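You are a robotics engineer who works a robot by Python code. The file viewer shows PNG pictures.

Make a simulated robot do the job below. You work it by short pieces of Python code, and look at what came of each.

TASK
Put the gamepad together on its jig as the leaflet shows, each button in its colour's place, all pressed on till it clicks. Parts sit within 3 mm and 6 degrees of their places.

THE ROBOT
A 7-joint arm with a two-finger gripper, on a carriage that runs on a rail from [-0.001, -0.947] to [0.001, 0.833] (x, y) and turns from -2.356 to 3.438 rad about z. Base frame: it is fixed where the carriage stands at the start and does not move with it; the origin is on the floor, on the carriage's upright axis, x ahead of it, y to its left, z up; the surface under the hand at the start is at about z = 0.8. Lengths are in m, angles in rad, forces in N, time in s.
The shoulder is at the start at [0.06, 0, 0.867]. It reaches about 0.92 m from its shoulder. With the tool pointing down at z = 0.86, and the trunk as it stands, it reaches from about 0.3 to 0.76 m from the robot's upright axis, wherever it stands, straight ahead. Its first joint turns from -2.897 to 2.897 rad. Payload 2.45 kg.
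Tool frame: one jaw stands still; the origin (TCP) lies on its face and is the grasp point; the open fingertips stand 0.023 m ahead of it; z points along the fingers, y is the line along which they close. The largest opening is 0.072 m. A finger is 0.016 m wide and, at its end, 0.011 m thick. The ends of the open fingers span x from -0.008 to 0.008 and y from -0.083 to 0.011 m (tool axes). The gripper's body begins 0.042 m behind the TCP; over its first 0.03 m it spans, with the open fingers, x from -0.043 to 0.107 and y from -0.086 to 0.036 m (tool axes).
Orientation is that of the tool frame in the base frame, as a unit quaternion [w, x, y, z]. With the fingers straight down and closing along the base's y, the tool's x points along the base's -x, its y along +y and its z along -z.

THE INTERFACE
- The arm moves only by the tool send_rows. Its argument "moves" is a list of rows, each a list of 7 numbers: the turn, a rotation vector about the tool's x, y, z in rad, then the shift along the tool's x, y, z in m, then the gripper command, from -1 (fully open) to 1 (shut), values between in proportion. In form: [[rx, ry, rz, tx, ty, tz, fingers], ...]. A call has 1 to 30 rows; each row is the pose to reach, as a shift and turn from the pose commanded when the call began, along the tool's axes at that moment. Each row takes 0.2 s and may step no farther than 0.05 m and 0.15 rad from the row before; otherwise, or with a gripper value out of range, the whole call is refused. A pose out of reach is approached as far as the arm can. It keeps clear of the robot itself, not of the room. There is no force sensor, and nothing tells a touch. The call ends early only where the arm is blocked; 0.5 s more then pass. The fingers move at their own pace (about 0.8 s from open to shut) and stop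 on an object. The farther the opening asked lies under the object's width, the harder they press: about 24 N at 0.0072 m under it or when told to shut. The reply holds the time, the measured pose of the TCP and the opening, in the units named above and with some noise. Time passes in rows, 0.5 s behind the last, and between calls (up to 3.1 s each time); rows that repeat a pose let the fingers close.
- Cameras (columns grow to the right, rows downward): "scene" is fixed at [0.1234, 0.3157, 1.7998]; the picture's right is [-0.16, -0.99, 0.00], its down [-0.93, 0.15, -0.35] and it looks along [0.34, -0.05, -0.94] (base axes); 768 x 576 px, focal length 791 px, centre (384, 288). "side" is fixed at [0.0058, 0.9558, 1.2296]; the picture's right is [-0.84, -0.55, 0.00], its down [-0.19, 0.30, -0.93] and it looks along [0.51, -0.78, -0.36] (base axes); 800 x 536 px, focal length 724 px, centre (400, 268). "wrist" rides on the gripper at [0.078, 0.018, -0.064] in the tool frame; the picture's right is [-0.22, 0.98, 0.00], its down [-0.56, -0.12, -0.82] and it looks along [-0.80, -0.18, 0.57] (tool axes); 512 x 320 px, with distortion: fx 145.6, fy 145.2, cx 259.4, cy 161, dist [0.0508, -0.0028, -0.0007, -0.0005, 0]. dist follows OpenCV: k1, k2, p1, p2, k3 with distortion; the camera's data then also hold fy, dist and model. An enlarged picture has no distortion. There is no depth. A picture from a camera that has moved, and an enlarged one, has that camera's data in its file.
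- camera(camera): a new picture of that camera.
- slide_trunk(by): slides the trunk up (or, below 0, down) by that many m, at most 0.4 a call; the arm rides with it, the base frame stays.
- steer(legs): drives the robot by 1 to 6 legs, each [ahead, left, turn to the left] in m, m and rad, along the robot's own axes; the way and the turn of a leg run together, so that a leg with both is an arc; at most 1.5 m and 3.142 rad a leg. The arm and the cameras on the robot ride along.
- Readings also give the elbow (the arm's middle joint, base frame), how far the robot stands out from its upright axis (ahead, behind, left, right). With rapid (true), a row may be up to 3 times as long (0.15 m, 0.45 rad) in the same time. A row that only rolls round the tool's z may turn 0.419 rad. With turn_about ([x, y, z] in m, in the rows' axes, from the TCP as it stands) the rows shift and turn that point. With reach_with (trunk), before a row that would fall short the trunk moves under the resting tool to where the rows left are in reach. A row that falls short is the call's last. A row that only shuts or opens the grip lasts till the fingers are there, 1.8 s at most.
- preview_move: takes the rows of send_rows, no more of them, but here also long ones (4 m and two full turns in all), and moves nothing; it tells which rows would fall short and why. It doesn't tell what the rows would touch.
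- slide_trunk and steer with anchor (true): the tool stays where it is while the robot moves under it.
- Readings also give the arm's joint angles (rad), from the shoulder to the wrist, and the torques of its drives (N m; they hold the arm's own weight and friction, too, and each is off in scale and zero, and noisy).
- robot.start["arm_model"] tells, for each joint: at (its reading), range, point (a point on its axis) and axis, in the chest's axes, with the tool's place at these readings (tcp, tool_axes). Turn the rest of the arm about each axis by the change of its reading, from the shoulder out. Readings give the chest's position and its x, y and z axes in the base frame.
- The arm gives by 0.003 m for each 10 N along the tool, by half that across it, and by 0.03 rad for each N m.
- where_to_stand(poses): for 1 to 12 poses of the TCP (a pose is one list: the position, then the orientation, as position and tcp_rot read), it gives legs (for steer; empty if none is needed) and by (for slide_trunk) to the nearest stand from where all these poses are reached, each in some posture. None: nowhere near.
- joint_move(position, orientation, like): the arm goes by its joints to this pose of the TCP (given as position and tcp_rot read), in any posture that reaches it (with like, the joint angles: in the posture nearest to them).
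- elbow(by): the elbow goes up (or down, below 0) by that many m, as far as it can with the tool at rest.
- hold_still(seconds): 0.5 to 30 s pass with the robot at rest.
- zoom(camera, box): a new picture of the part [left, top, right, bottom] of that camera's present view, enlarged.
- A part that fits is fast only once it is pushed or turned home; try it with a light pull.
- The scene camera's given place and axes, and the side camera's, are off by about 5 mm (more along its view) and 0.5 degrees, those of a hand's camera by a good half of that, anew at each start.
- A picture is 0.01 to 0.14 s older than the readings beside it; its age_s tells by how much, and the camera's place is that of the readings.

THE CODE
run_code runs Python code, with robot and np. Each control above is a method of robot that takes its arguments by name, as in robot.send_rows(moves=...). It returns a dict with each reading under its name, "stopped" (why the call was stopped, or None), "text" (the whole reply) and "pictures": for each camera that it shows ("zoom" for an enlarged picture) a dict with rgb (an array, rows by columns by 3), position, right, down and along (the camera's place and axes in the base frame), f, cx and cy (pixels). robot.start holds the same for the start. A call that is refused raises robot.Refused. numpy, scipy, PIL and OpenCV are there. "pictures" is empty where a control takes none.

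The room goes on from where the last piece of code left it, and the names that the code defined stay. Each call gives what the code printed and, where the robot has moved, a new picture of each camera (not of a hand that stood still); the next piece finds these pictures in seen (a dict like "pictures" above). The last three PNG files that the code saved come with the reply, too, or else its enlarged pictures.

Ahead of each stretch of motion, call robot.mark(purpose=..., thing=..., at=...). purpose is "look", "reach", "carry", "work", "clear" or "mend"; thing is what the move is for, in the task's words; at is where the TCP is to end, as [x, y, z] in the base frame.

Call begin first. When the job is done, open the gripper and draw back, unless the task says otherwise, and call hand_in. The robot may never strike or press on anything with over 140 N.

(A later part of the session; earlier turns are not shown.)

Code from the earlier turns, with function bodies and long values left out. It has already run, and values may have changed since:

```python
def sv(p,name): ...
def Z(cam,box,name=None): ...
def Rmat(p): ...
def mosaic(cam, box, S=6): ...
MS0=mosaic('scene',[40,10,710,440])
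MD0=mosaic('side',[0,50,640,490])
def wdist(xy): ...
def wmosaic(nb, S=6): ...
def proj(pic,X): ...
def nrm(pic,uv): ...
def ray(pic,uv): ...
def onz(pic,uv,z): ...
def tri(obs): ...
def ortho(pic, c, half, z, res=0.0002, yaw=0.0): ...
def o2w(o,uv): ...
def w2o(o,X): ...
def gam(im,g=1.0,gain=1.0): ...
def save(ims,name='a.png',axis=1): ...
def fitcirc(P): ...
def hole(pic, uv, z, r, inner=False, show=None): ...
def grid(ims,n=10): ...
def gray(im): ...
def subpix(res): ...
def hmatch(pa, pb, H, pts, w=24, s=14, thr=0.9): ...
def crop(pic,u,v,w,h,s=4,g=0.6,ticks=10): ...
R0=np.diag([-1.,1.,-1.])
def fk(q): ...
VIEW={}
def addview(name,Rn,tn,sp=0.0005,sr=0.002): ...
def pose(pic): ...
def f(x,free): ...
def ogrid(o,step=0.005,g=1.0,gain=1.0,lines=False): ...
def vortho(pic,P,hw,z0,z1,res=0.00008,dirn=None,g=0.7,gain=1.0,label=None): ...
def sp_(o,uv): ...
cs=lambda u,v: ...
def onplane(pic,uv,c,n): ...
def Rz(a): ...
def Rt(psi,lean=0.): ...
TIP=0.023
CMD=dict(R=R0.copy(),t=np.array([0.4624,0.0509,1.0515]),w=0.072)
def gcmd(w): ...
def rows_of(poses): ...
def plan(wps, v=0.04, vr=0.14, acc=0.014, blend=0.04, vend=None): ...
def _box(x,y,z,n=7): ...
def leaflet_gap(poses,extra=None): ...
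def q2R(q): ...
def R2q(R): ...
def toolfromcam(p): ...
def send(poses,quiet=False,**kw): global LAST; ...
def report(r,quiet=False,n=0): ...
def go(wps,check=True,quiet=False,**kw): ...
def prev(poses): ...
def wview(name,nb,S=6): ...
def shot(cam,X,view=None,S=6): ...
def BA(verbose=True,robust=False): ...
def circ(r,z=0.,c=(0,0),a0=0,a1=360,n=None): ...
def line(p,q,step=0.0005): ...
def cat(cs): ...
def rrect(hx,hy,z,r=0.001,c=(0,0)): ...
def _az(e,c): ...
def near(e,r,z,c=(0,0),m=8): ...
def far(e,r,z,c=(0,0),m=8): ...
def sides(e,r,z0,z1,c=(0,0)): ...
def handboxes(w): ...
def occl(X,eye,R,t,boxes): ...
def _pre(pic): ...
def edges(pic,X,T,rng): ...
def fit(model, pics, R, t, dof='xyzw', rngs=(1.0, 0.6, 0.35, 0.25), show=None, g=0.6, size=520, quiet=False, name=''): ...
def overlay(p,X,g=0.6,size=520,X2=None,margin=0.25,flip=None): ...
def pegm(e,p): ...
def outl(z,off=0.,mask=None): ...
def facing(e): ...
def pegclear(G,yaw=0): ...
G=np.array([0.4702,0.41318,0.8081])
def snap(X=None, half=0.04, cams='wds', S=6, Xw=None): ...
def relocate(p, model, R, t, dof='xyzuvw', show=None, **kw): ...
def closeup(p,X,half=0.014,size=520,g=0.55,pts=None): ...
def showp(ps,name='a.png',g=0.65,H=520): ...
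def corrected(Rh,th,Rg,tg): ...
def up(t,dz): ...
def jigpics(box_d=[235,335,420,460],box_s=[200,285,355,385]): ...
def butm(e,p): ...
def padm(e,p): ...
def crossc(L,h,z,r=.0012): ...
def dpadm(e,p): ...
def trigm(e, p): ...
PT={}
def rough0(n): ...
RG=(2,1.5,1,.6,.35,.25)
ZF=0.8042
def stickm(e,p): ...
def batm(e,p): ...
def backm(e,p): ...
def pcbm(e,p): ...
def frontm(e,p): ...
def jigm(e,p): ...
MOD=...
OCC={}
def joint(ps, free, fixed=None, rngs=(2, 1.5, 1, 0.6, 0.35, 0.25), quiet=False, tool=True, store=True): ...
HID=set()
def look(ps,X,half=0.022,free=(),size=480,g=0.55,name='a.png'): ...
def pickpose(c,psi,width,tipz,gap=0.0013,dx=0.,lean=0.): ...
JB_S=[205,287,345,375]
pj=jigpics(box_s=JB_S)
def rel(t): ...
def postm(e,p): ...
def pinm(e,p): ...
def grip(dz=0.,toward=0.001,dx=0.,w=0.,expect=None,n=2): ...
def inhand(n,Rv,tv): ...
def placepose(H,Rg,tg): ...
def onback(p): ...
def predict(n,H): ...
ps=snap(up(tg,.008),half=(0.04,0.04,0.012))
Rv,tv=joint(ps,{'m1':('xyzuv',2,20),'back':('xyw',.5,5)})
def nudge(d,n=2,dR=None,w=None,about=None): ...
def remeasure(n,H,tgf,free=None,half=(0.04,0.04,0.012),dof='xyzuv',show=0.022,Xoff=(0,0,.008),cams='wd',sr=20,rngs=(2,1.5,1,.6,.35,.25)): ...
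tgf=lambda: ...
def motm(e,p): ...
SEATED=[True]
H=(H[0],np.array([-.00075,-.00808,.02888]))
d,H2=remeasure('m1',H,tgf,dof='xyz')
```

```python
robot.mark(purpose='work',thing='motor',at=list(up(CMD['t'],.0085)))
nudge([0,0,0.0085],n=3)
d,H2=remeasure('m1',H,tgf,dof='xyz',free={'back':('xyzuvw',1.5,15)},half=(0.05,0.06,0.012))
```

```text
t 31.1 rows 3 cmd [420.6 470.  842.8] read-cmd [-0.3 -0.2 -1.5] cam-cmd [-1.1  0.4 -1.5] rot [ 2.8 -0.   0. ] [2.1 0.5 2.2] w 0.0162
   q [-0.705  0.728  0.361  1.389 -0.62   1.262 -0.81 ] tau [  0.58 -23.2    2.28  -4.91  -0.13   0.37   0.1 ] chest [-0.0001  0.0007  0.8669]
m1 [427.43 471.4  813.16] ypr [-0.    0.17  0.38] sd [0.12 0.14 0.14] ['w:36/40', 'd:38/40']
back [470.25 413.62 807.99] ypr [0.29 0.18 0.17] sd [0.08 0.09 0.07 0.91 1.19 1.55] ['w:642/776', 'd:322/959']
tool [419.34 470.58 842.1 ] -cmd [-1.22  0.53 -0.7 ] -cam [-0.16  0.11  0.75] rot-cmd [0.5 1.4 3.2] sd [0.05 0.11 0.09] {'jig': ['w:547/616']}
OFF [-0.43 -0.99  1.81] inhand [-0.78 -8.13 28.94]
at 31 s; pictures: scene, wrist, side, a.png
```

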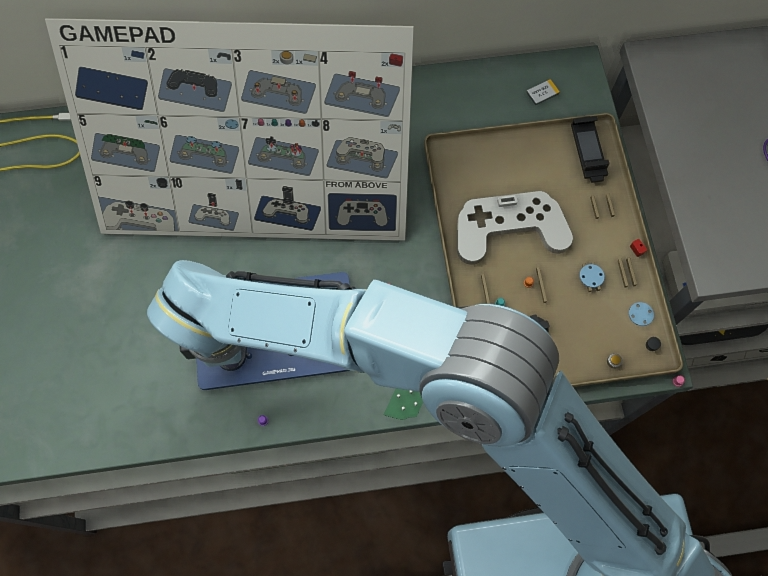

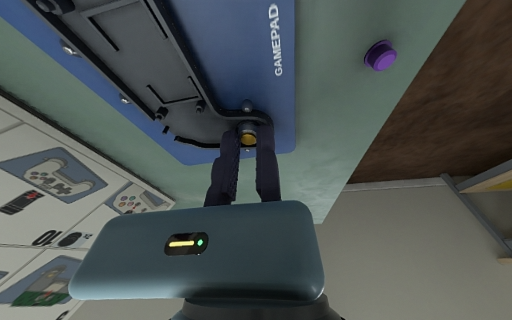

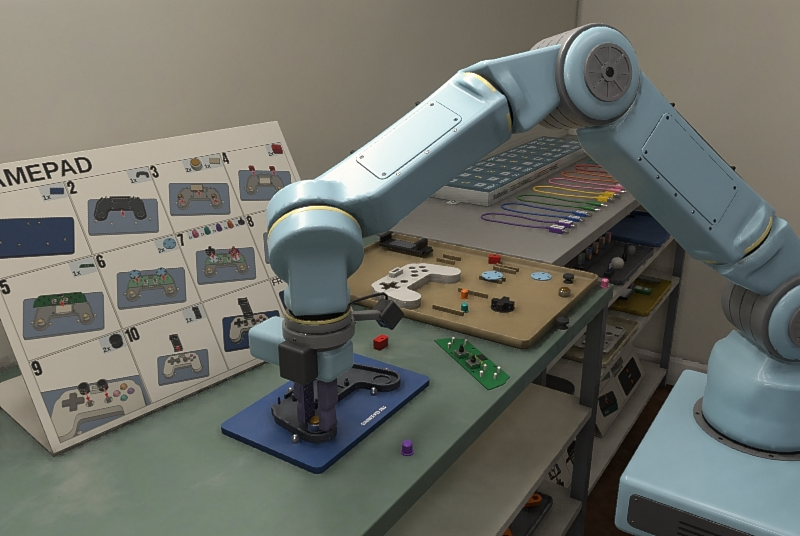

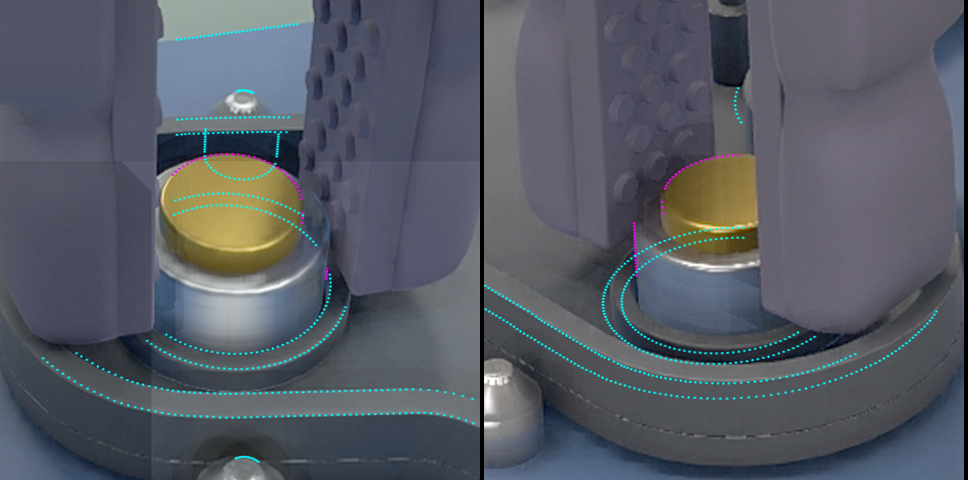

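```python
Bprev=(Rz(0.24),np.array([0.47081,0.41276,0.80809]))
for dz,dx,dy in((0.0015,-0.0012,-0.0002),(0.0008,-0.001,0)):
    PT['back']=(Bprev[0],Bprev[1]+[dx,dy,dz])
    Rv,tv=joint(ps,{'m1':('xyz',2,20),'back':('xyzuvw',1.5,20)},rngs=(1.2,1,.6,.35,.25))
    print('OFF',((PT['m1'][1]-tgf())*1000).round(2))
look(ps,tgf()+[0,0,.008],0.03,['m1'])
```

```text
m1 [427.44 471.39 813.15] ypr [-0.    0.17  0.38] sd [0.13 0.14 0.14] ['w:36/40', 'd:38/40']
back [469.73 412.62 808.75] ypr [0.44 0.72 0.37] sd [0.07 0.07 0.06 0.79 1.05 1.28] ['w:634/772', 'd:672/889']
tool [419.34 470.52 842.17] -cmd [-1.21  0.47 -0.63] -cam [-0.16  0.04  0.82] rot-cmd [0.1 1.9 3.6] sd [0.04 0.11 0.08] {'jig': ['w:555/616']}
OFF [0.21 0.12 0.44]
m1 [427.44 471.4  813.16] ypr [-0.    0.17  0.38] sd [0.13 0.14 0.14] ['w:36/40', 'd:38/40']
back [469.77 412.62 808.71] ypr [0.46 0.72 0.4 ] sd [0.07 0.07 0.06 0.76 1.04 1.25] ['w:643/772', 'd:676/889']
tool [419.35 470.51 842.2 ] -cmd [-1.21  0.46 -0.61] -cam [-0.15  0.04  0.84] rot-cmd [-0.2  2.1  3.8] sd [0.04 0.1  0.07] {'jig': ['w:552/616']}
OFF [0.2  0.14 0.45]
at 31 s; pictures: a.png
```

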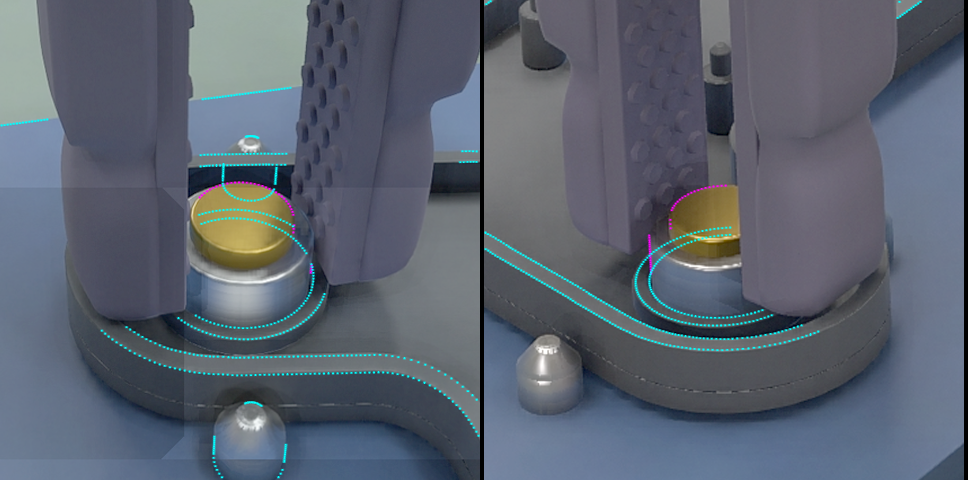

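```python
def release(w,d=(0,0,0),thing='',back=0.001):
    t=CMD['t']+d; R=CMD['R']
    robot.mark(purpose='clear',thing=thing,at=list(up(t,.03)))
    send([(t,R,CMD['w']),(t,R,w)] if np.any(d) else [(t,R,w)],quiet=True)
    return [(t+R[:,1]*back+[0,0,0.003],None,None),(t+R[:,1]*back+[0,0,0.04],None,None)]
def topick(first,tp,Rp,w,thing,h=0.04,via=()):
    robot.mark(purpose='reach',thing=thing,at=list(tp))
    wps=first+list(via)+[(up(tp,h),Rp,w),(up(tp,0.012),None,None),(tp,None,None)]
    return go(wps,blend=[.0015]*(len(first)-1)+[.02]+[.06]*len(via)+[.02,.002],vend=0.003)
tp,Rp=pickpose(PT['m2'][1],20,0.018,ZF+0.0071,gap=.0015)
print(prev([(up(tp,.04),Rp,.02),(tp,Rp,.02)]))
f=release(0.0225,(0.0005,0,-0.0022),'motor')
e=topick(f,tp,Rp,0.0225,'motor')
def atpick(n,half=(0.05,0.05,0.01),dof='xy',show=0.028,zoff=.006):
    global ps,Rv,tv
    X=up(PT[n][1],zoff); ps=snap(X,half=half,cams='wd')
    Rv,tv=joint(ps,{n:(dof,1,10)}); print('inhand',(inhand(n,Rv,tv)[1]*1000).round(2),'tip above base',round((tv[2]-TIP-PT[n][1][2])*1000,2))
    look(ps,X,show,[n])
SEATED[0]=False; PT['m2']=(np.eye(3),np.r_[PT['m2'][1][:2],ZF])
HID.add('m1')
atpick('m2')
def measback(extra={}):
    global pj
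    pj=jigpics(box_s=JB_S); PT['back']=fit(backm,pj,np.eye(3),G,'xyzuvw',name='back',rngs=RG)
measback()
SEATED[0]=True
PT['m1']=fit(motm,pj,np.eye(3),tgf(),'xyz',name='m1'); print((PT['m1'][1]-tgf())*1000)
fit(motm,[MS0,MD0],np.eye(3),PT['m2'][1],'xyz',name='m2 in tray');
```

```text
every row is in reach
t 37.1 rows 23 cmd [347.3 -10.4 834.1] read-cmd [ 0.4 -1.3 -0.6] cam-cmd [-0.5 -0.4 -0.8] rot [ 0.3 -2.  -3.3] [ 1.7 -0.  -2. ] w 0.0225
   q [-0.012  0.101 -0.054  2.464 -0.159  0.665 -0.572] tau [-0.31 -8.77 -0.21 -3.6   0.02 -0.02  0.06] chest [-0.0001  0.0006  0.867 ]
m2 [351.55 -19.31 804.2 ] ypr [0. 0. 0.] sd [0.1  0.12] ['w:95/100', 'd:28/61']
tool [348.05 -10.15 834.25] -cmd [0.71 0.26 0.15] -cam [1.19 0.69 0.93] rot-cmd [ 1.5  0.4 -0.4] sd [0.1  0.11 0.09] {'s1': ['w:176/209'], 'dpad': ['w:127/185'], 'p2': ['w:228/267']}
inhand [-0.16 -9.85 30.03] tip above base 7.05
back t [470.18 412.61 808.09] ypr [-0.03  0.16  0.05] n [2069, 2088] med 0.082 inl 0.78 sd [0.02 0.03 0.03 0.35 0.53 0.38]
m1 t [428.06 471.79 811.92] ypr [0. 0. 0.] n [70, 153] med 0.086 inl 0.67 sd [0.07 0.06 0.11]
[-0.0631  0.1577  0.6151]
m2 in tray t [350.94 -19.32 804.71] ypr [0. 0. 0.] n [171, 76] med 0.072 inl 0.83 sd [0.06 0.08 0.09]
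at 37 s; pictures: scene, wrist, side, a.png
```

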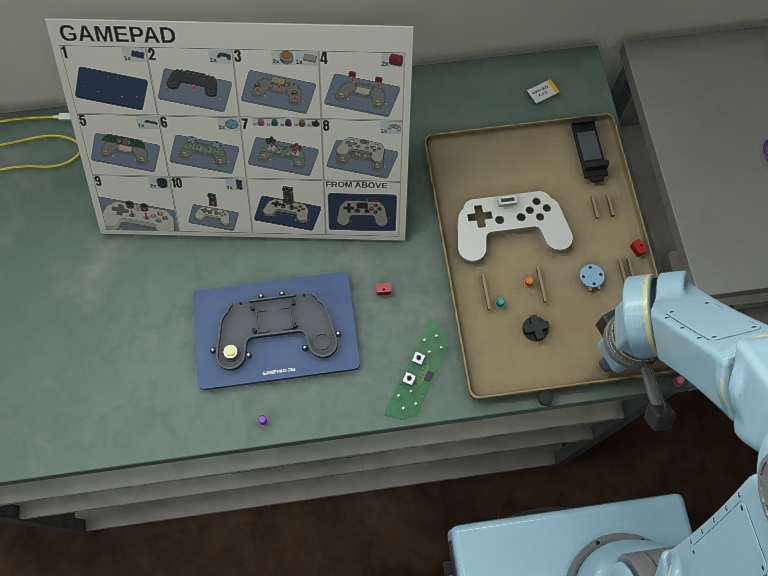

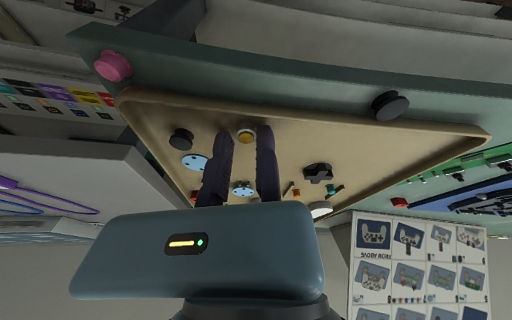

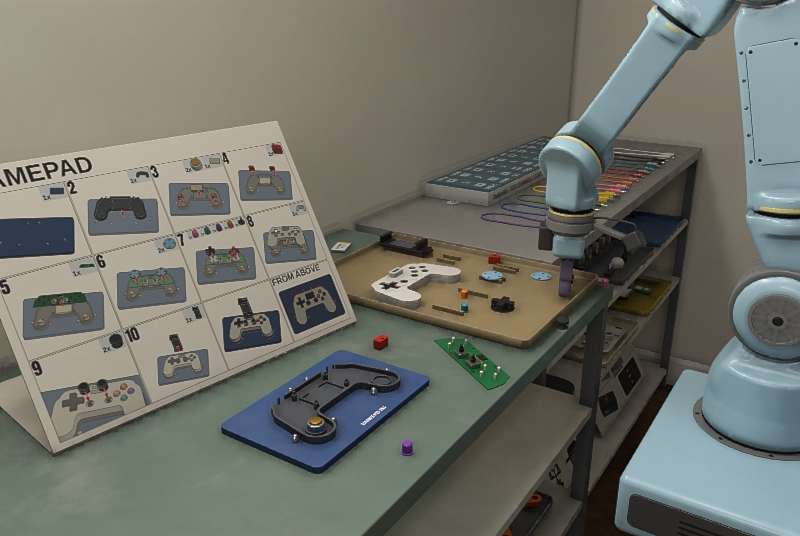

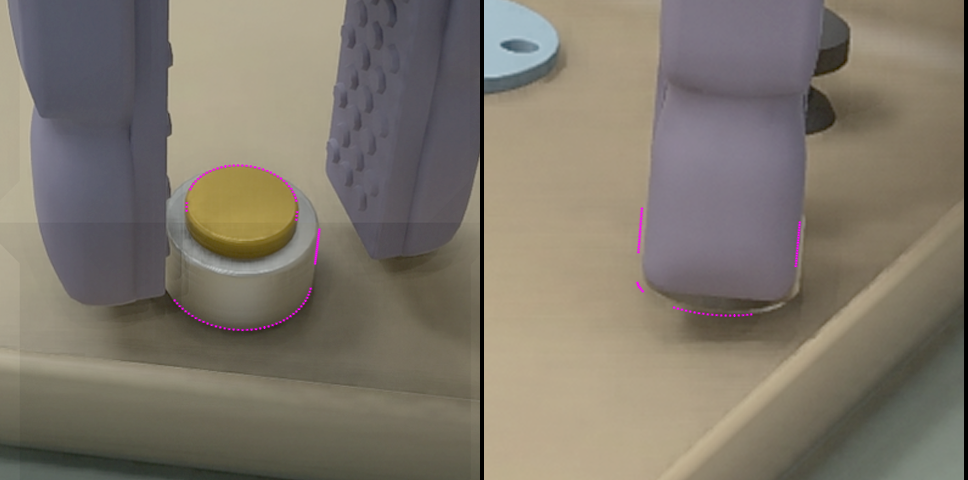

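```python
OFF=np.array([0.0001,0.0008,0.0])
HID.discard('m1'); ASM={'m1':(np.eye(3),np.array([-.0421,.059,.0035]))}
def syncasm():
    for n,(R,t) in ASM.items(): PT[n]=(PT['back'][0]@R,onback(t))
syncasm(); SEATED[0]=False
def motseat(e,p):
    s=SEATED[0]; SEATED[0]=True; r=motm(e,p); SEATED[0]=s; return r
MOD['m1']=motseat
grip(toward=0.0008,expect=0.018)
tgf=lambda:onback((-.0421,-.059,.0033))
R=Rt(70); H=(R.T,np.array([-0.0002,-0.0081,0.0298])); tq=tgf()-R@H[1]-OFF
def carry(tq,R,thing,hover,h0=.045,h1=.04,via=(),extra=None):
    robot.mark(purpose='carry',thing=thing,at=list(tq))
    t0=CMD['t']
    ps_=plan([(up(t0,h0),None,None)]+list(via)+[(up(tq,h1),R,None),(up(tq,hover+.008),None,None),(up(tq,hover),None,None)],blend=[.02]+[.07]*len(via)+[.02,.002],vend=0.003)
    assert leaflet_gap(ps_,extra)>0.015,leaflet_gap(ps_,extra)
    return send(ps_)
carry(tq,R,'motor',0.0045)
d,H=remeasure('m2',H,tgf)
```

```text
t 38.2 rows 3 cmd [347.6 -11.2 834.1] read-cmd [-0.7  1.   1.8] cam-cmd [-0.7  0.3  0.3] rot [ 0.3 -2.  -3.3] [ 2.5 -0.7 -1.8] w 0.0164
   q [-0.012  0.099 -0.054  2.463 -0.161  0.668 -0.572] tau [-0.43 -8.8  -0.17 -3.52 -0.01 -0.06  0.08] chest [-0.0001  0.0006  0.867 ]
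t 42.5 rows 20 cmd [420.3 355.4 845.8] read-cmd [ 0.  -1.  -0.2] cam-cmd [0.6 0.2 0.8] rot [ 0.   0.  -3.6] [-1.5 -0.1 -3.2] w 0.0164
   q [-0.578  0.522  0.281  1.751 -0.461  1.045 -0.565] tau [ -0.23 -19.1    1.51  -4.44   0.    -0.15   0.09] chest [ 0.0001 -0.0003  0.8677]
m2 [427.38 352.57 815.32] ypr [-0.19 -0.03 -0.25] sd [ 0.14  0.15  0.11 17.09 17.06] ['w:92/96', 'd:59/67']
back [470.22 412.74 808.09] ypr [-0.04  0.16  0.05] sd [0.04 0.05 0.93] ['w:577/683', 'd:781/935']
tool [420.03 355.6  845.79] -cmd [-0.24  0.19  0.04] -cam [-0.87  0.01 -0.81] rot-cmd [-1.9  0.9 -1.9] sd [0.04 0.05 0.1 ] {'jig': ['w:526/551']}
OFF [-0.71 -1.2   3.86] inhand [ 0.26 -7.95 30.47]
at 43 s; pictures: scene, wrist, side, a.png
```

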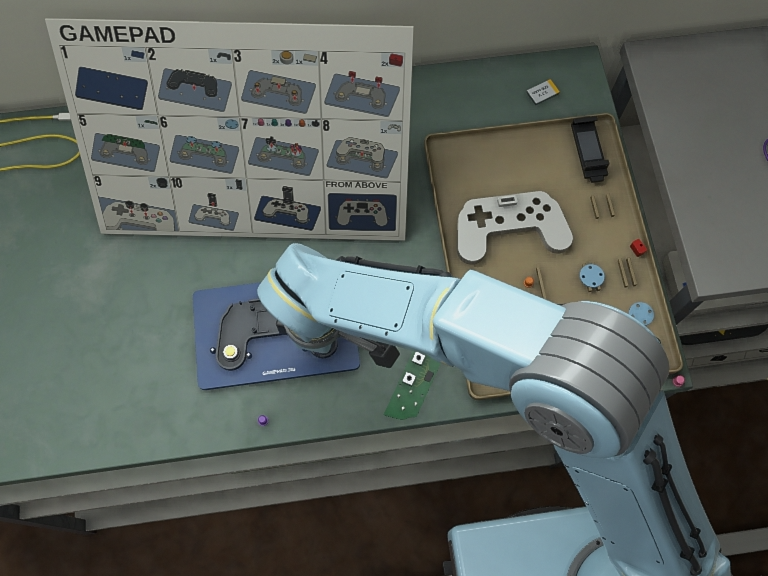

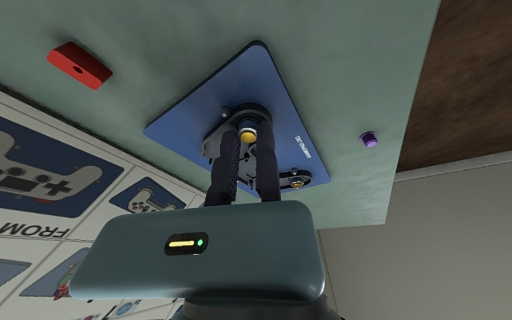

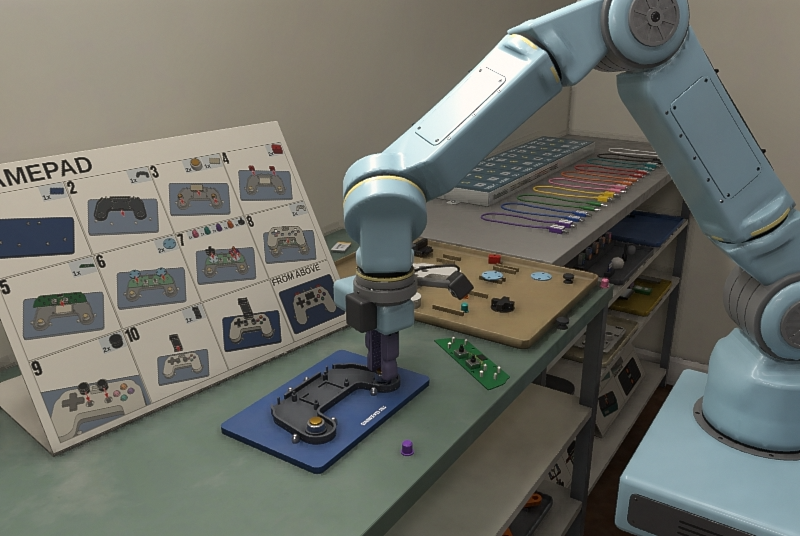

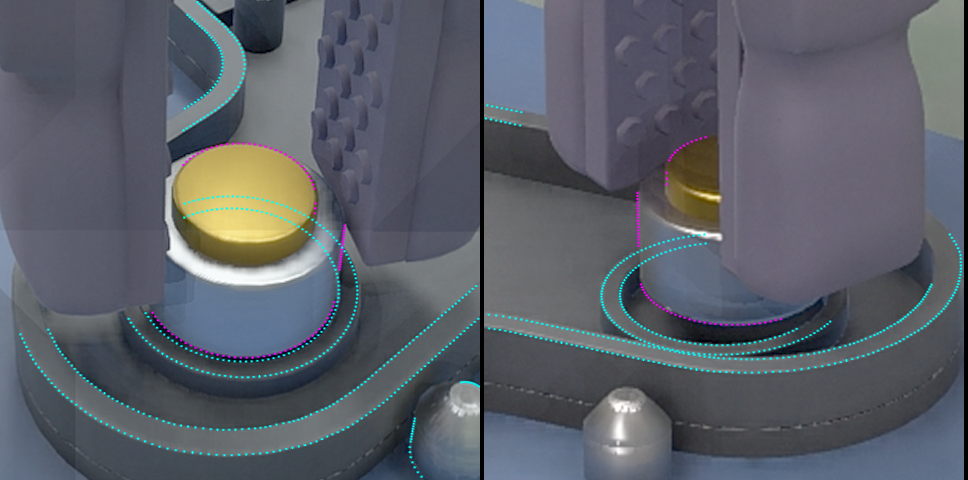

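```python
def dcorr(d,alpha=0.5):
    e=tv-CMD['t']-OFF; return -(d-alpha*e)
def lower(c,zs,dR=None,about=None):
    # first row takes the sideways correction c; zs are the heights (mm) from the present command
    R1=CMD['R'] if dR is None else dR@CMD['R']
    t0=CMD['t'] if dR is None else dR@(CMD['t']-about)+about
    return send([(t0+[c[0],c[1],z/1000],R1,CMD['w']) for z in zs])
c=dcorr(d); print(c*1000)
lower(c,[-0.2,-1.2,-2.6,-4.0])
SEATED[0]=True
d,H2=remeasure('m2',H,tgf,dof='xyz')
```

```text
[ 0.5344  0.8918 -3.8463]
t 43.7 rows 4 cmd [420.8 356.3 841.8] read-cmd [-0.2 -1.3  0.8] cam-cmd [ 0.8  1.5 -0.1] rot [-0.5 -2.8 -3.6] [-1.1 -2.9 -1.3] w 0.0164
   q [-0.581  0.529  0.279  1.751 -0.463  1.037 -0.557] tau [ -0.69 -19.01   1.13  -4.19  -0.15  -0.16   0.12] chest [ 0.0001 -0.0003  0.8677]
m2 [428.01 354.11 811.92] ypr [-0.15 -0.25 -0.21] sd [0.11 0.13 0.17] ['w:49/53', 'd:29/33']
back [470.27 412.94 808.09] ypr [-0.21  0.16  0.05] sd [0.04 0.05 1.01] ['w:554/687', 'd:688/863']
tool [420.57 357.18 842.39] -cmd [-0.23  0.88  0.63] -cam [-1.08 -0.62  0.74] rot-cmd [-1.2 -2.2 -1. ] sd [0.04 0.05 0.1 ] {'jig': ['w:550/567']}
OFF [0.05 0.01 0.47] inhand [ 0.32 -7.96 30.49]
at 44 s; pictures: scene, wrist, side, a.png
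```

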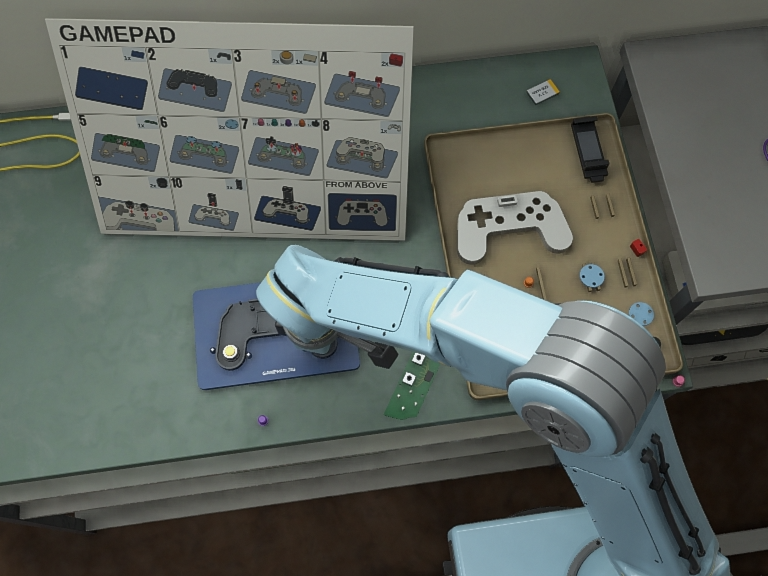

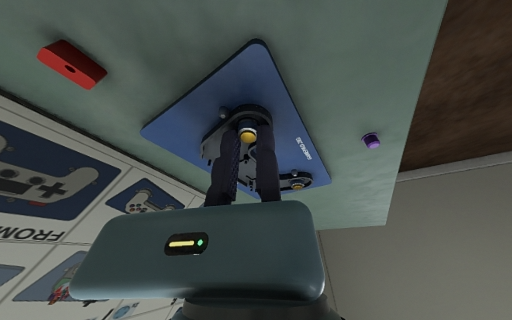

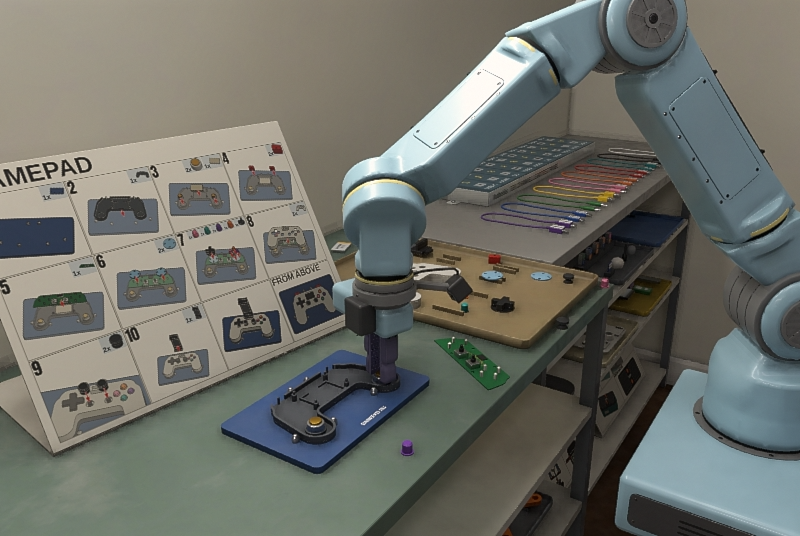

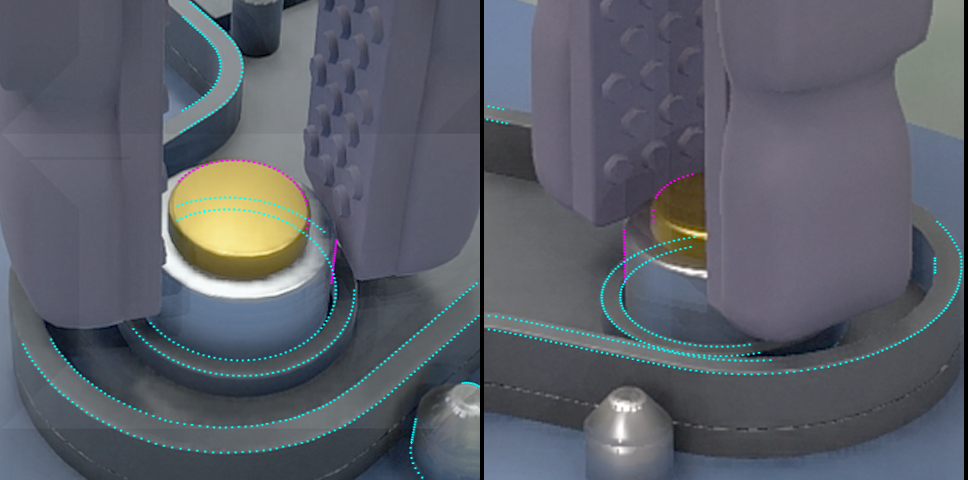

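```python
def press(thing,dz=0.006,n=3):
    robot.mark(purpose='work',thing=thing,at=list(up(CMD['t'],-dz)))
    return nudge([0,0,-dz],n=n)
def score(n):
    st=joint.st; return sum(int((np.abs(((proj(p,P@st[m][0].T+st[m][1])-U)*N).sum(1)*mm)<.17).sum()) for p,m,P,U,N,mm,_ in joint.data if m==n)
def pull(n,H,tgf,thing,dz,base='back',half=(0.05,0.06,0.012),dof='xyz',nrows=3,show=0.03,Xoff=(0,0,.008)):
    global ps,Rv,tv
    B0=PT[base]; tv0=tv.copy(); P0=PT[n]
    robot.mark(purpose='work',thing=thing,at=list(up(CMD['t'],dz)))
    nudge([0,0,dz],n=nrows)
    predict(n,H); P1=PT[n]; mv=P1[1]-P0[1]
    X=tgf()+Xoff; ps=snap(X,half=half,cams='wd'); v=VIEW[ps[0]['view']]; best=None
    for k in(0,.5,1):
        v['R'],v['t']=v['R0'].copy(),v['t0'].copy(); PT[n]=P1; PT[base]=(B0[0],B0[1]+k*mv)
        joint(ps,{n:(dof,2,20),base:('xyzuvw',1.5,20)},fixed=[m for m in('jig','purple','t1','pcb') if m not in ASM and m!=n and m!=base],rngs=(1.3,1,.6,.35,.25),quiet=True)
        s=score(base)
        if best is None or s>best[0]: best=(s,PT[n],PT[base],v['R'].copy(),v['t'].copy())
    _,PT[n],PT[base],v['R'],v['t']=best
    Rv,tv=joint(ps,{n:(dof,2,20),base:('xyzuvw',1.5,20)},fixed=[m for m in('jig','purple','t1','pcb') if m not in ASM and m!=n and m!=base],rngs=(.5,.35,.25))
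    print('hand rose',round((tv[2]-tv0[2])*1000,2),'part rose',round((PT[n][1][2]-P0[1][2])*1000,2),'part-seat',((PT[n][1]-tgf())*1000).round(2))
    look(ps,X,show,[n])
press('motor')
d,H2=remeasure('m2',H,tgf,dof='xyz')
pull('m2',H,tgf,'motor',0.008)
```

```text
t 44.4 rows 3 cmd [420.8 356.3 835.8] read-cmd [-0.3 -1.4  6.4] cam-cmd [0.3 0.2 6.3] rot [ 0.2 -7.2 -0.8] [-0.8 -9.  -1. ] w 0.0164
   q [-0.583  0.529  0.278  1.754 -0.463  1.026 -0.552] tau [  0.02 -11.69  -0.05  -1.48  -0.14   0.06   0.12] chest [-0.0003 -0.0005  0.8679]
m2 [428.01 354.01 811.6 ] ypr [-0.13 -0.6  -0.19] sd [0.11 0.13 0.16] ['w:46/53', 'd:30/33']
back [470.17 412.95 808.09] ypr [-0.21  0.16  0.05] sd [0.04 0.06 1.03] ['w:509/675', 'd:684/856']
tool [420.4  357.05 842.07] -cmd [-0.4   0.74  6.31] -cam [-0.72  0.52  0.03] rot-cmd [-0.7 -7.7 -0.6] sd [0.04 0.05 0.1 ] {'jig': ['w:536/555']}
OFF [ 0.14 -0.1   0.15] inhand [ 0.31 -7.96 30.53]
t 45.3 rows 3 cmd [420.8 356.3 843.8] read-cmd [-1.1  0.1  0. ] cam-cmd [-0.9  0.5  0.5] rot [-2.8  0.5 -1.9] [-1.4  0.8 -1.5] w 0.0164
   q [-0.578  0.527  0.281  1.751 -0.459  1.042 -0.562] tau [  0.73 -19.33   0.85  -4.68  -0.31   0.23   0.06] chest [ 0.0001 -0.0002  0.8675]
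m2 [427.46 353.45 813.08] ypr [-0.16 -0.03 -0.22] sd [0.11 0.13 0.16] ['w:50/53', 'd:30/33']
back [469.59 412.33 809.  ] ypr [-0.21  0.68 -0.14] sd [0.04 0.05 0.05 0.7  1.18 0.78] ['w:863/1198', 'd:731/878']
tool [420.13 356.47 843.62] -cmd [-0.67  0.16 -0.14] -cam [ 0.2  -0.31 -0.65] rot-cmd [-1.3  2.3 -0.6] sd [0.03 0.03 0.08] {'jig': ['w:851/901']}
hand rose 1.55 part rose 1.48 part-seat [ 0.14 -0.04  0.14]
at 45 s; pictures: scene, wrist, side, a.png
```

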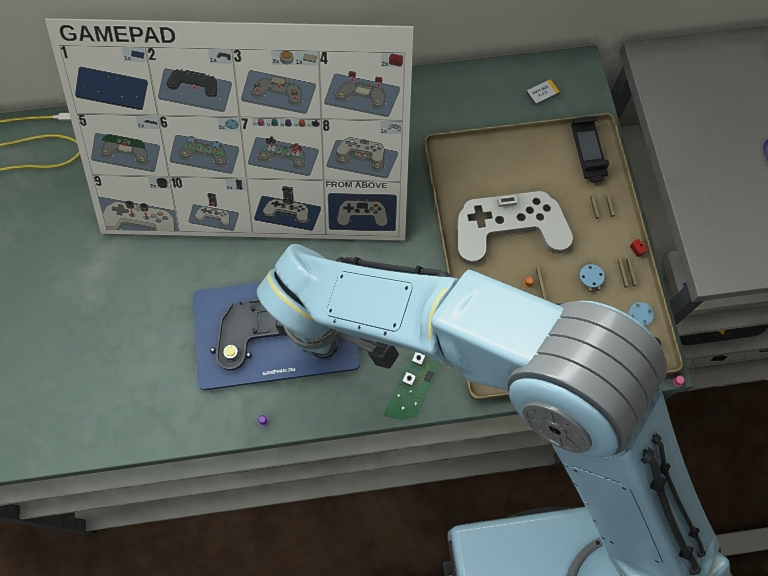

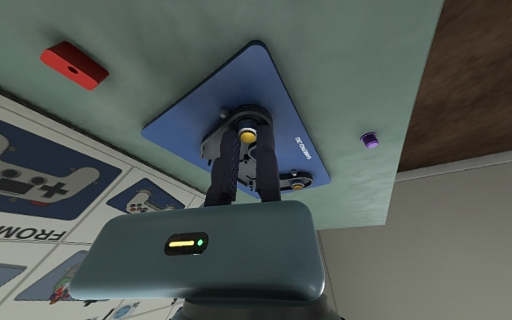

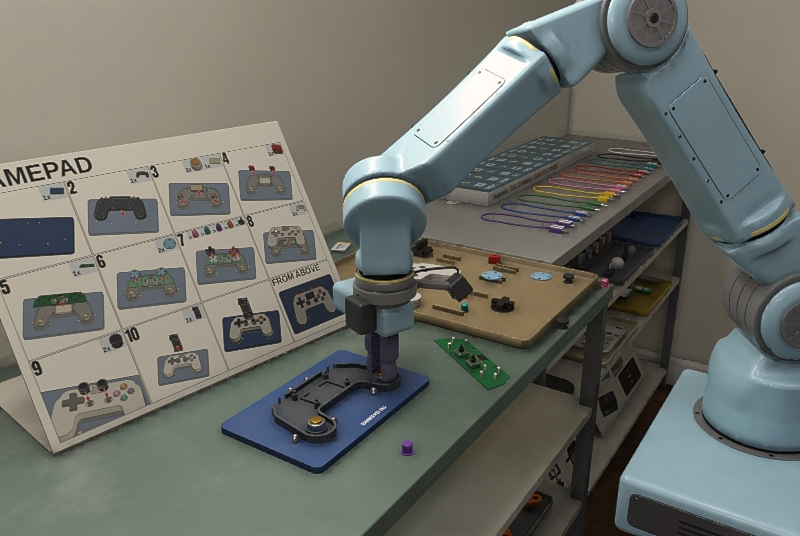

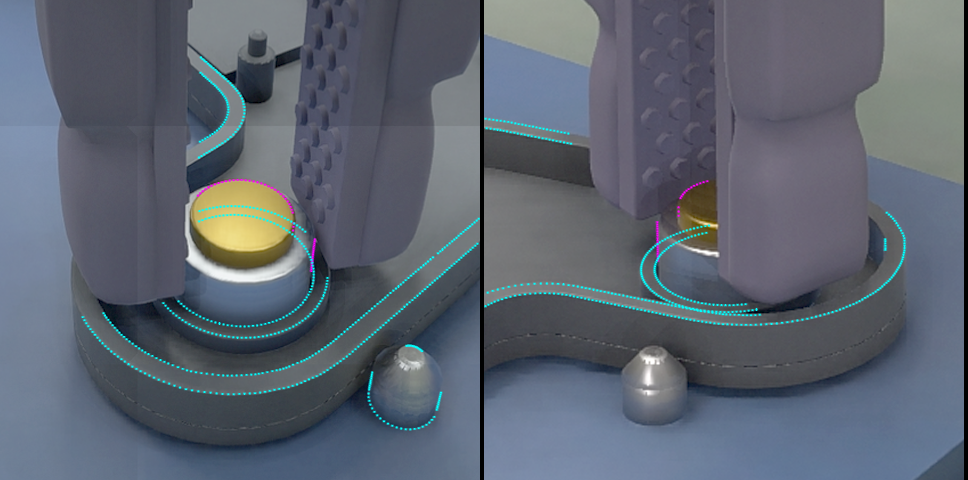

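```python
ASM['m2']=(np.eye(3),np.array([-.0421,-.059,.0035])); MOD['m2']=motseat
tp,Rp=pickpose(PT['bat'][1],20.75,0.042,0.8041,gap=.0018,dx=-0.0025); print(tp)
t=CMD['t']
wps=[(up(t,.04),None,None),((0.50,0.10,0.885),Rt(40),0.04),(up(tp,.045),Rp,0.047),(tp,None,None)]
pl=plan(wps,blend=[.02,.06,.02]); print(len(pl),leaflet_gap(pl)); print(prev(pl[-30:]))
```

```text
[0.7634 0.0073 0.8271]
19 0.048650124028319905
every row is in reach
at 45 s; pictures: scene, wrist, side
```

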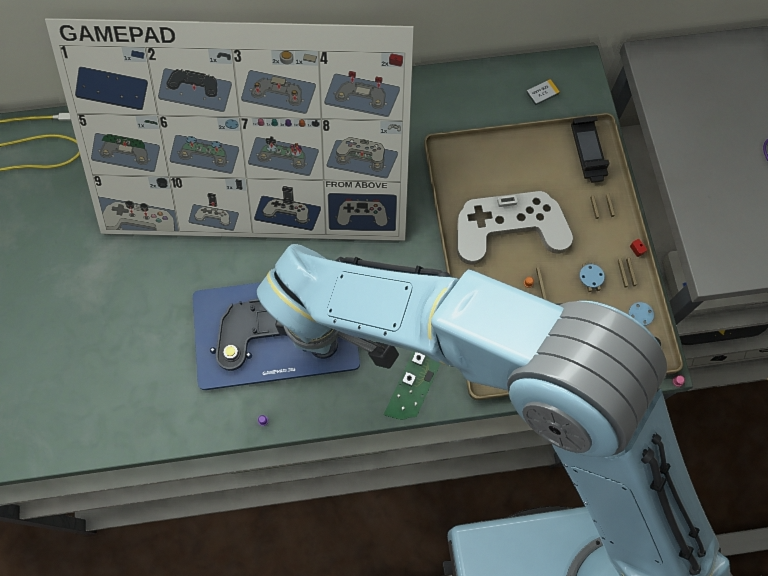

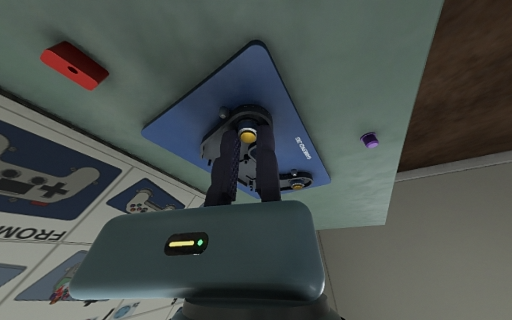

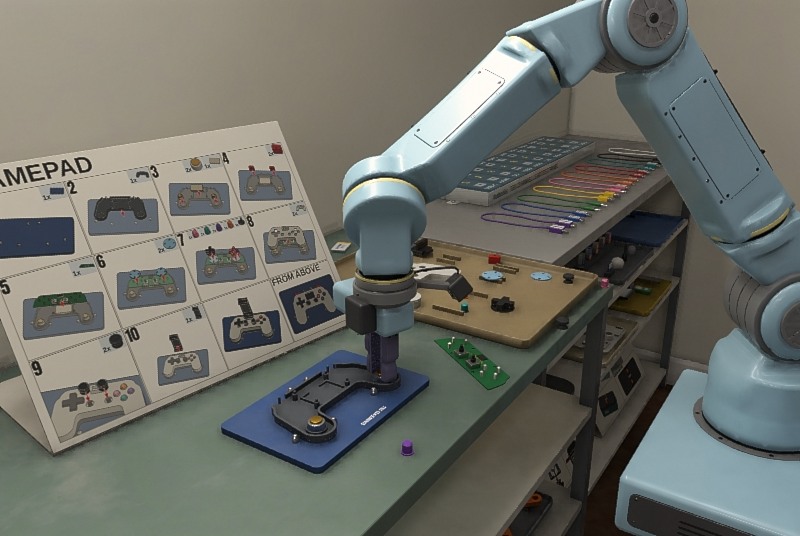

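```python
f=release(0.0225,(0.0005,0.0004,-0.0021),'motor')
e=topick(f,tp,Rp,0.0475,'battery',h=0.045,via=[((0.50,0.10,0.885),Rt(40),0.04)])
X=up(PT['bat'][1],.004); ps=snap(X,half=(0.03,0.035,0.01),cams='wds')
Rv,tv=joint(ps,{'bat':('xyw',.3,3)}); print('inhand',inhand('bat',Rv,tv)[1]*1000)
look(ps,X,0.035,['bat'])
measback(); syncasm()
```

```text
t 51.2 rows 24 cmd [763.4   7.3 827.1] read-cmd [-0.6 -1.1 -0.4] cam-cmd [-0.1 -0.5 -0.8] rot [ 3.9  0.7 -0.3] [3.9 1.  0.4] w 0.0467
   q [-0.012  1.089 -0.017  0.641 -0.496  1.695 -0.876] tau [  0.15 -28.14  -0.15  -5.19   0.01  -0.2    0.11] chest [ 0.0001 -0.0003  0.8677]
bat [769.2  -14.23 800.6 ] ypr [20.71  0.    0.  ] sd [0.08 0.12 2.54] ['w:151/224', 'd:99/130', 's:86/131']
tool [763.16   7.66 826.5 ] -cmd [-0.21  0.4  -0.6 ] -cam [-0.07  0.93  0.23] rot-cmd [4.  0.8 0.5] sd [0.32 0.15 0.27] {}
inhand [  2.1384 -22.7175  25.8074]
back t [470.45 413.01 808.1 ] ypr [0.52 0.17 0.05] n [2003, 2049] med 0.084 inl 0.78 sd [0.02 0.03 0.03 0.34 0.53 0.39]
at 51 s; pictures: scene, wrist, side, a.png
```

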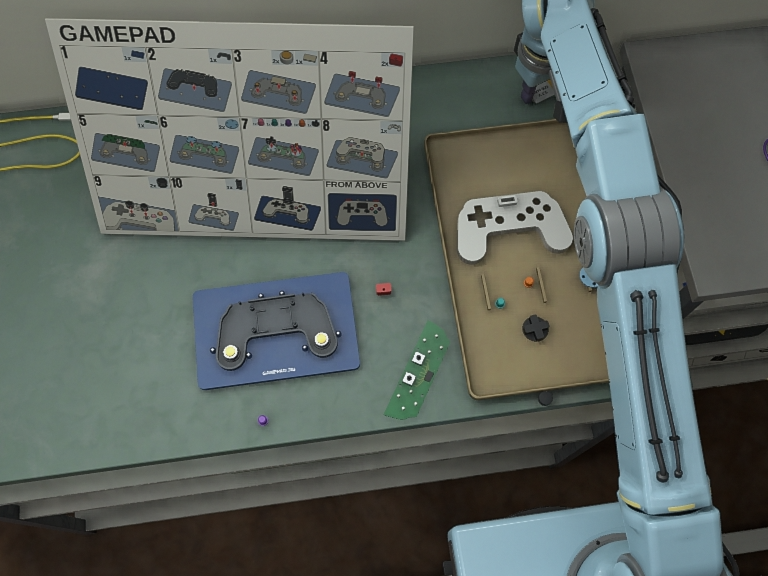

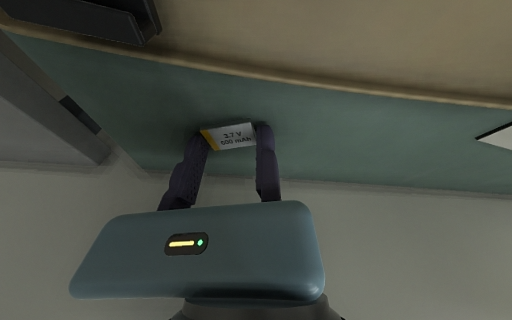

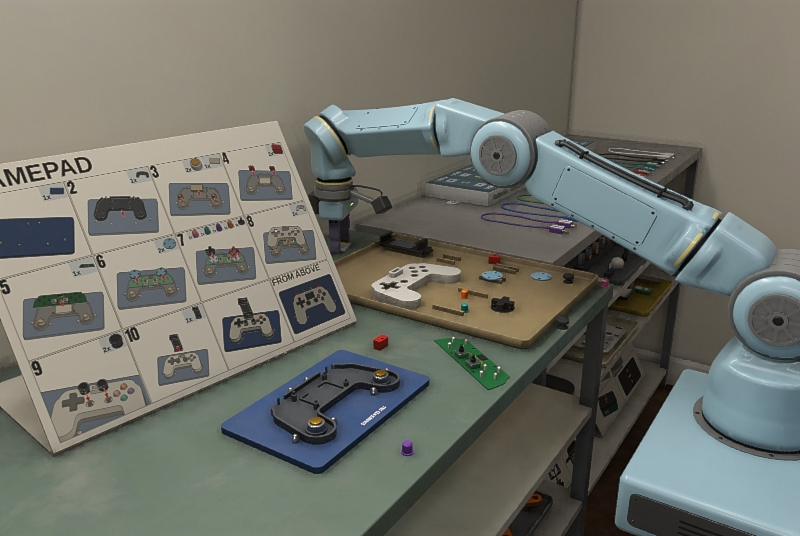

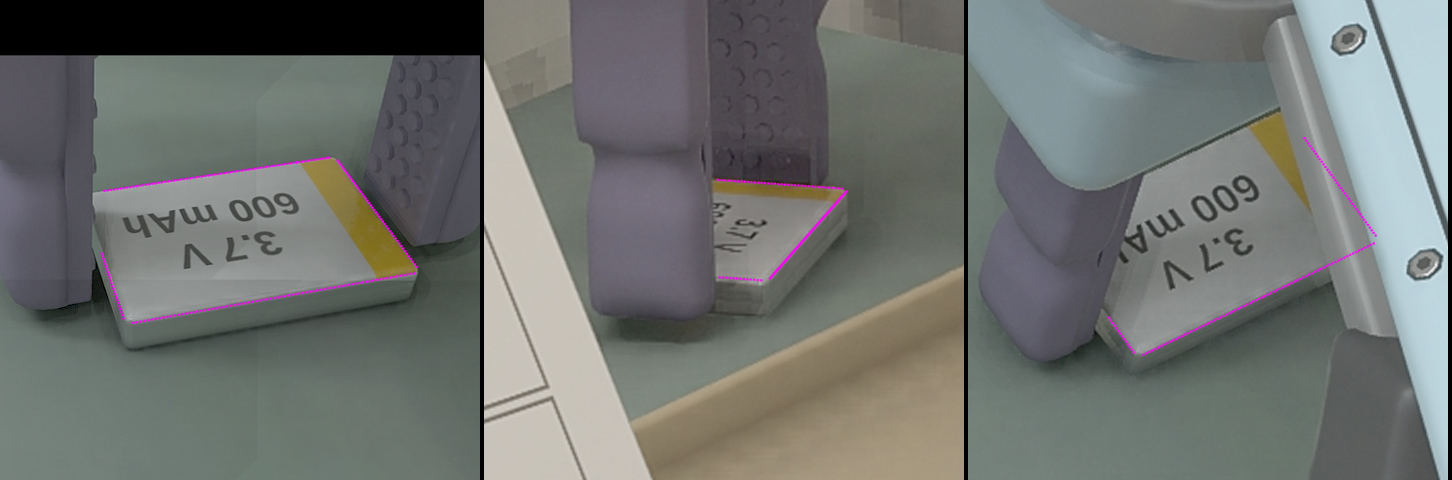

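```python
def baym(e,p):
    return cat([line((-.004-.012,s*y,.0058),(-.004+.012,s*y,.0058)) for s in(-1,1) for y in(.0215,.0232)]+[line((-.004+s*x,s2*.01,.0058),(-.004+s*x,s2*.021,.0058)) for s in(-1,1) for s2 in(-1,1) for x in(.0135,.0152)])
def postsm(e,p):
    cs=[]
    for c in((.015,.027),(.015,-.027),(-.016,.027),(-.016,-.027)): cs+=[sides(e,.003,.006,.0105,c),sides(e,.0015,.0118,.0137,c),far(e,.003,.011,c,m=50)]
    for s in(1,-1): cs.append(sides(e,.0015,.0035,.0105,(.0245,s*.042)))
    return cat(cs)
MOD['back']=lambda e,p:cat([backm(e,p),baym(e,p),postsm(e,p)])
OCC['bat']=[((-.013,.013),(-.021,.021),(0,.0058))]
grip(dz=0.0007,toward=0.0012,expect=0.042)
tgf=lambda:onback((-.004,0,.0032))
H=(R0.T,np.array([0.0021,-0.0204,0.0263]))
tq,R=placepose(H,PT['back'][0],tgf())
carry(tq,R,'battery',0.0048,h0=.05,h1=.045,via=[((0.50,0.10,0.885),Rt(10),None)])
d,H=remeasure('bat',H,tgf,dof='xyzuvw',half=(0.04,0.05,0.01),show=.035,Xoff=(0,0,.006))
```

```text
t 52.3 rows 3 cmd [763.8   6.1 827.8] read-cmd [-1.2 -1.3 -0.6] cam-cmd [-0.2 -1.  -0.5] rot [ 6.3 -0.9 -0.3] [4.6 0.6 0.2] w 0.0408
   q [-0.01   1.091 -0.017  0.634 -0.497  1.7   -0.88 ] tau [ -0.43 -26.98  -0.17  -4.88  -0.13   0.1    0.06] chest [ 0.     -0.0003  0.8677]
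t 57.9 rows 26 cmd [468.4 432.6 842.4] read-cmd [ 0.6 -0.7  0.1] cam-cmd [-1.2  0.2 -0.6] rot [ 3.1 -2.9  0.8] [ 4.8 -2.3  2.3] w 0.0408
   q [-0.799  0.709  0.024  1.379 -0.356  1.234  0.473] tau [ -0.84 -22.6   -0.01  -5.07  -0.01  -0.02   0.12] chest [ 0.0001 -0.0003  0.8677]
bat [466.35 412.66 814.91] ypr [ 0.32  0.12 -0.11] sd [0.24 0.21 0.22 5.97 4.15 6.53] ['w:163/172', 'd:131/138']
back [470.45 412.94 808.1 ] ypr [0.48 0.17 0.05] sd [0.03 0.04 0.62] ['w:1047/1300', 'd:1598/2110']
tool [467.74 432.82 842.5 ] -cmd [-0.61  0.25  0.08] -cam [0.59 0.06 0.64] rot-cmd [ 4.6 -2.4  2.1] sd [0.06 0.05 0.07] {'m1': ['w:17/18'], 'm2': ['w:22/27'], 'jig': ['w:297/361']}
OFF [-0.11 -0.25  3.6 ] inhand [  1.61 -20.3   27.48]
at 58 s; pictures: scene, wrist, side, a.png
```

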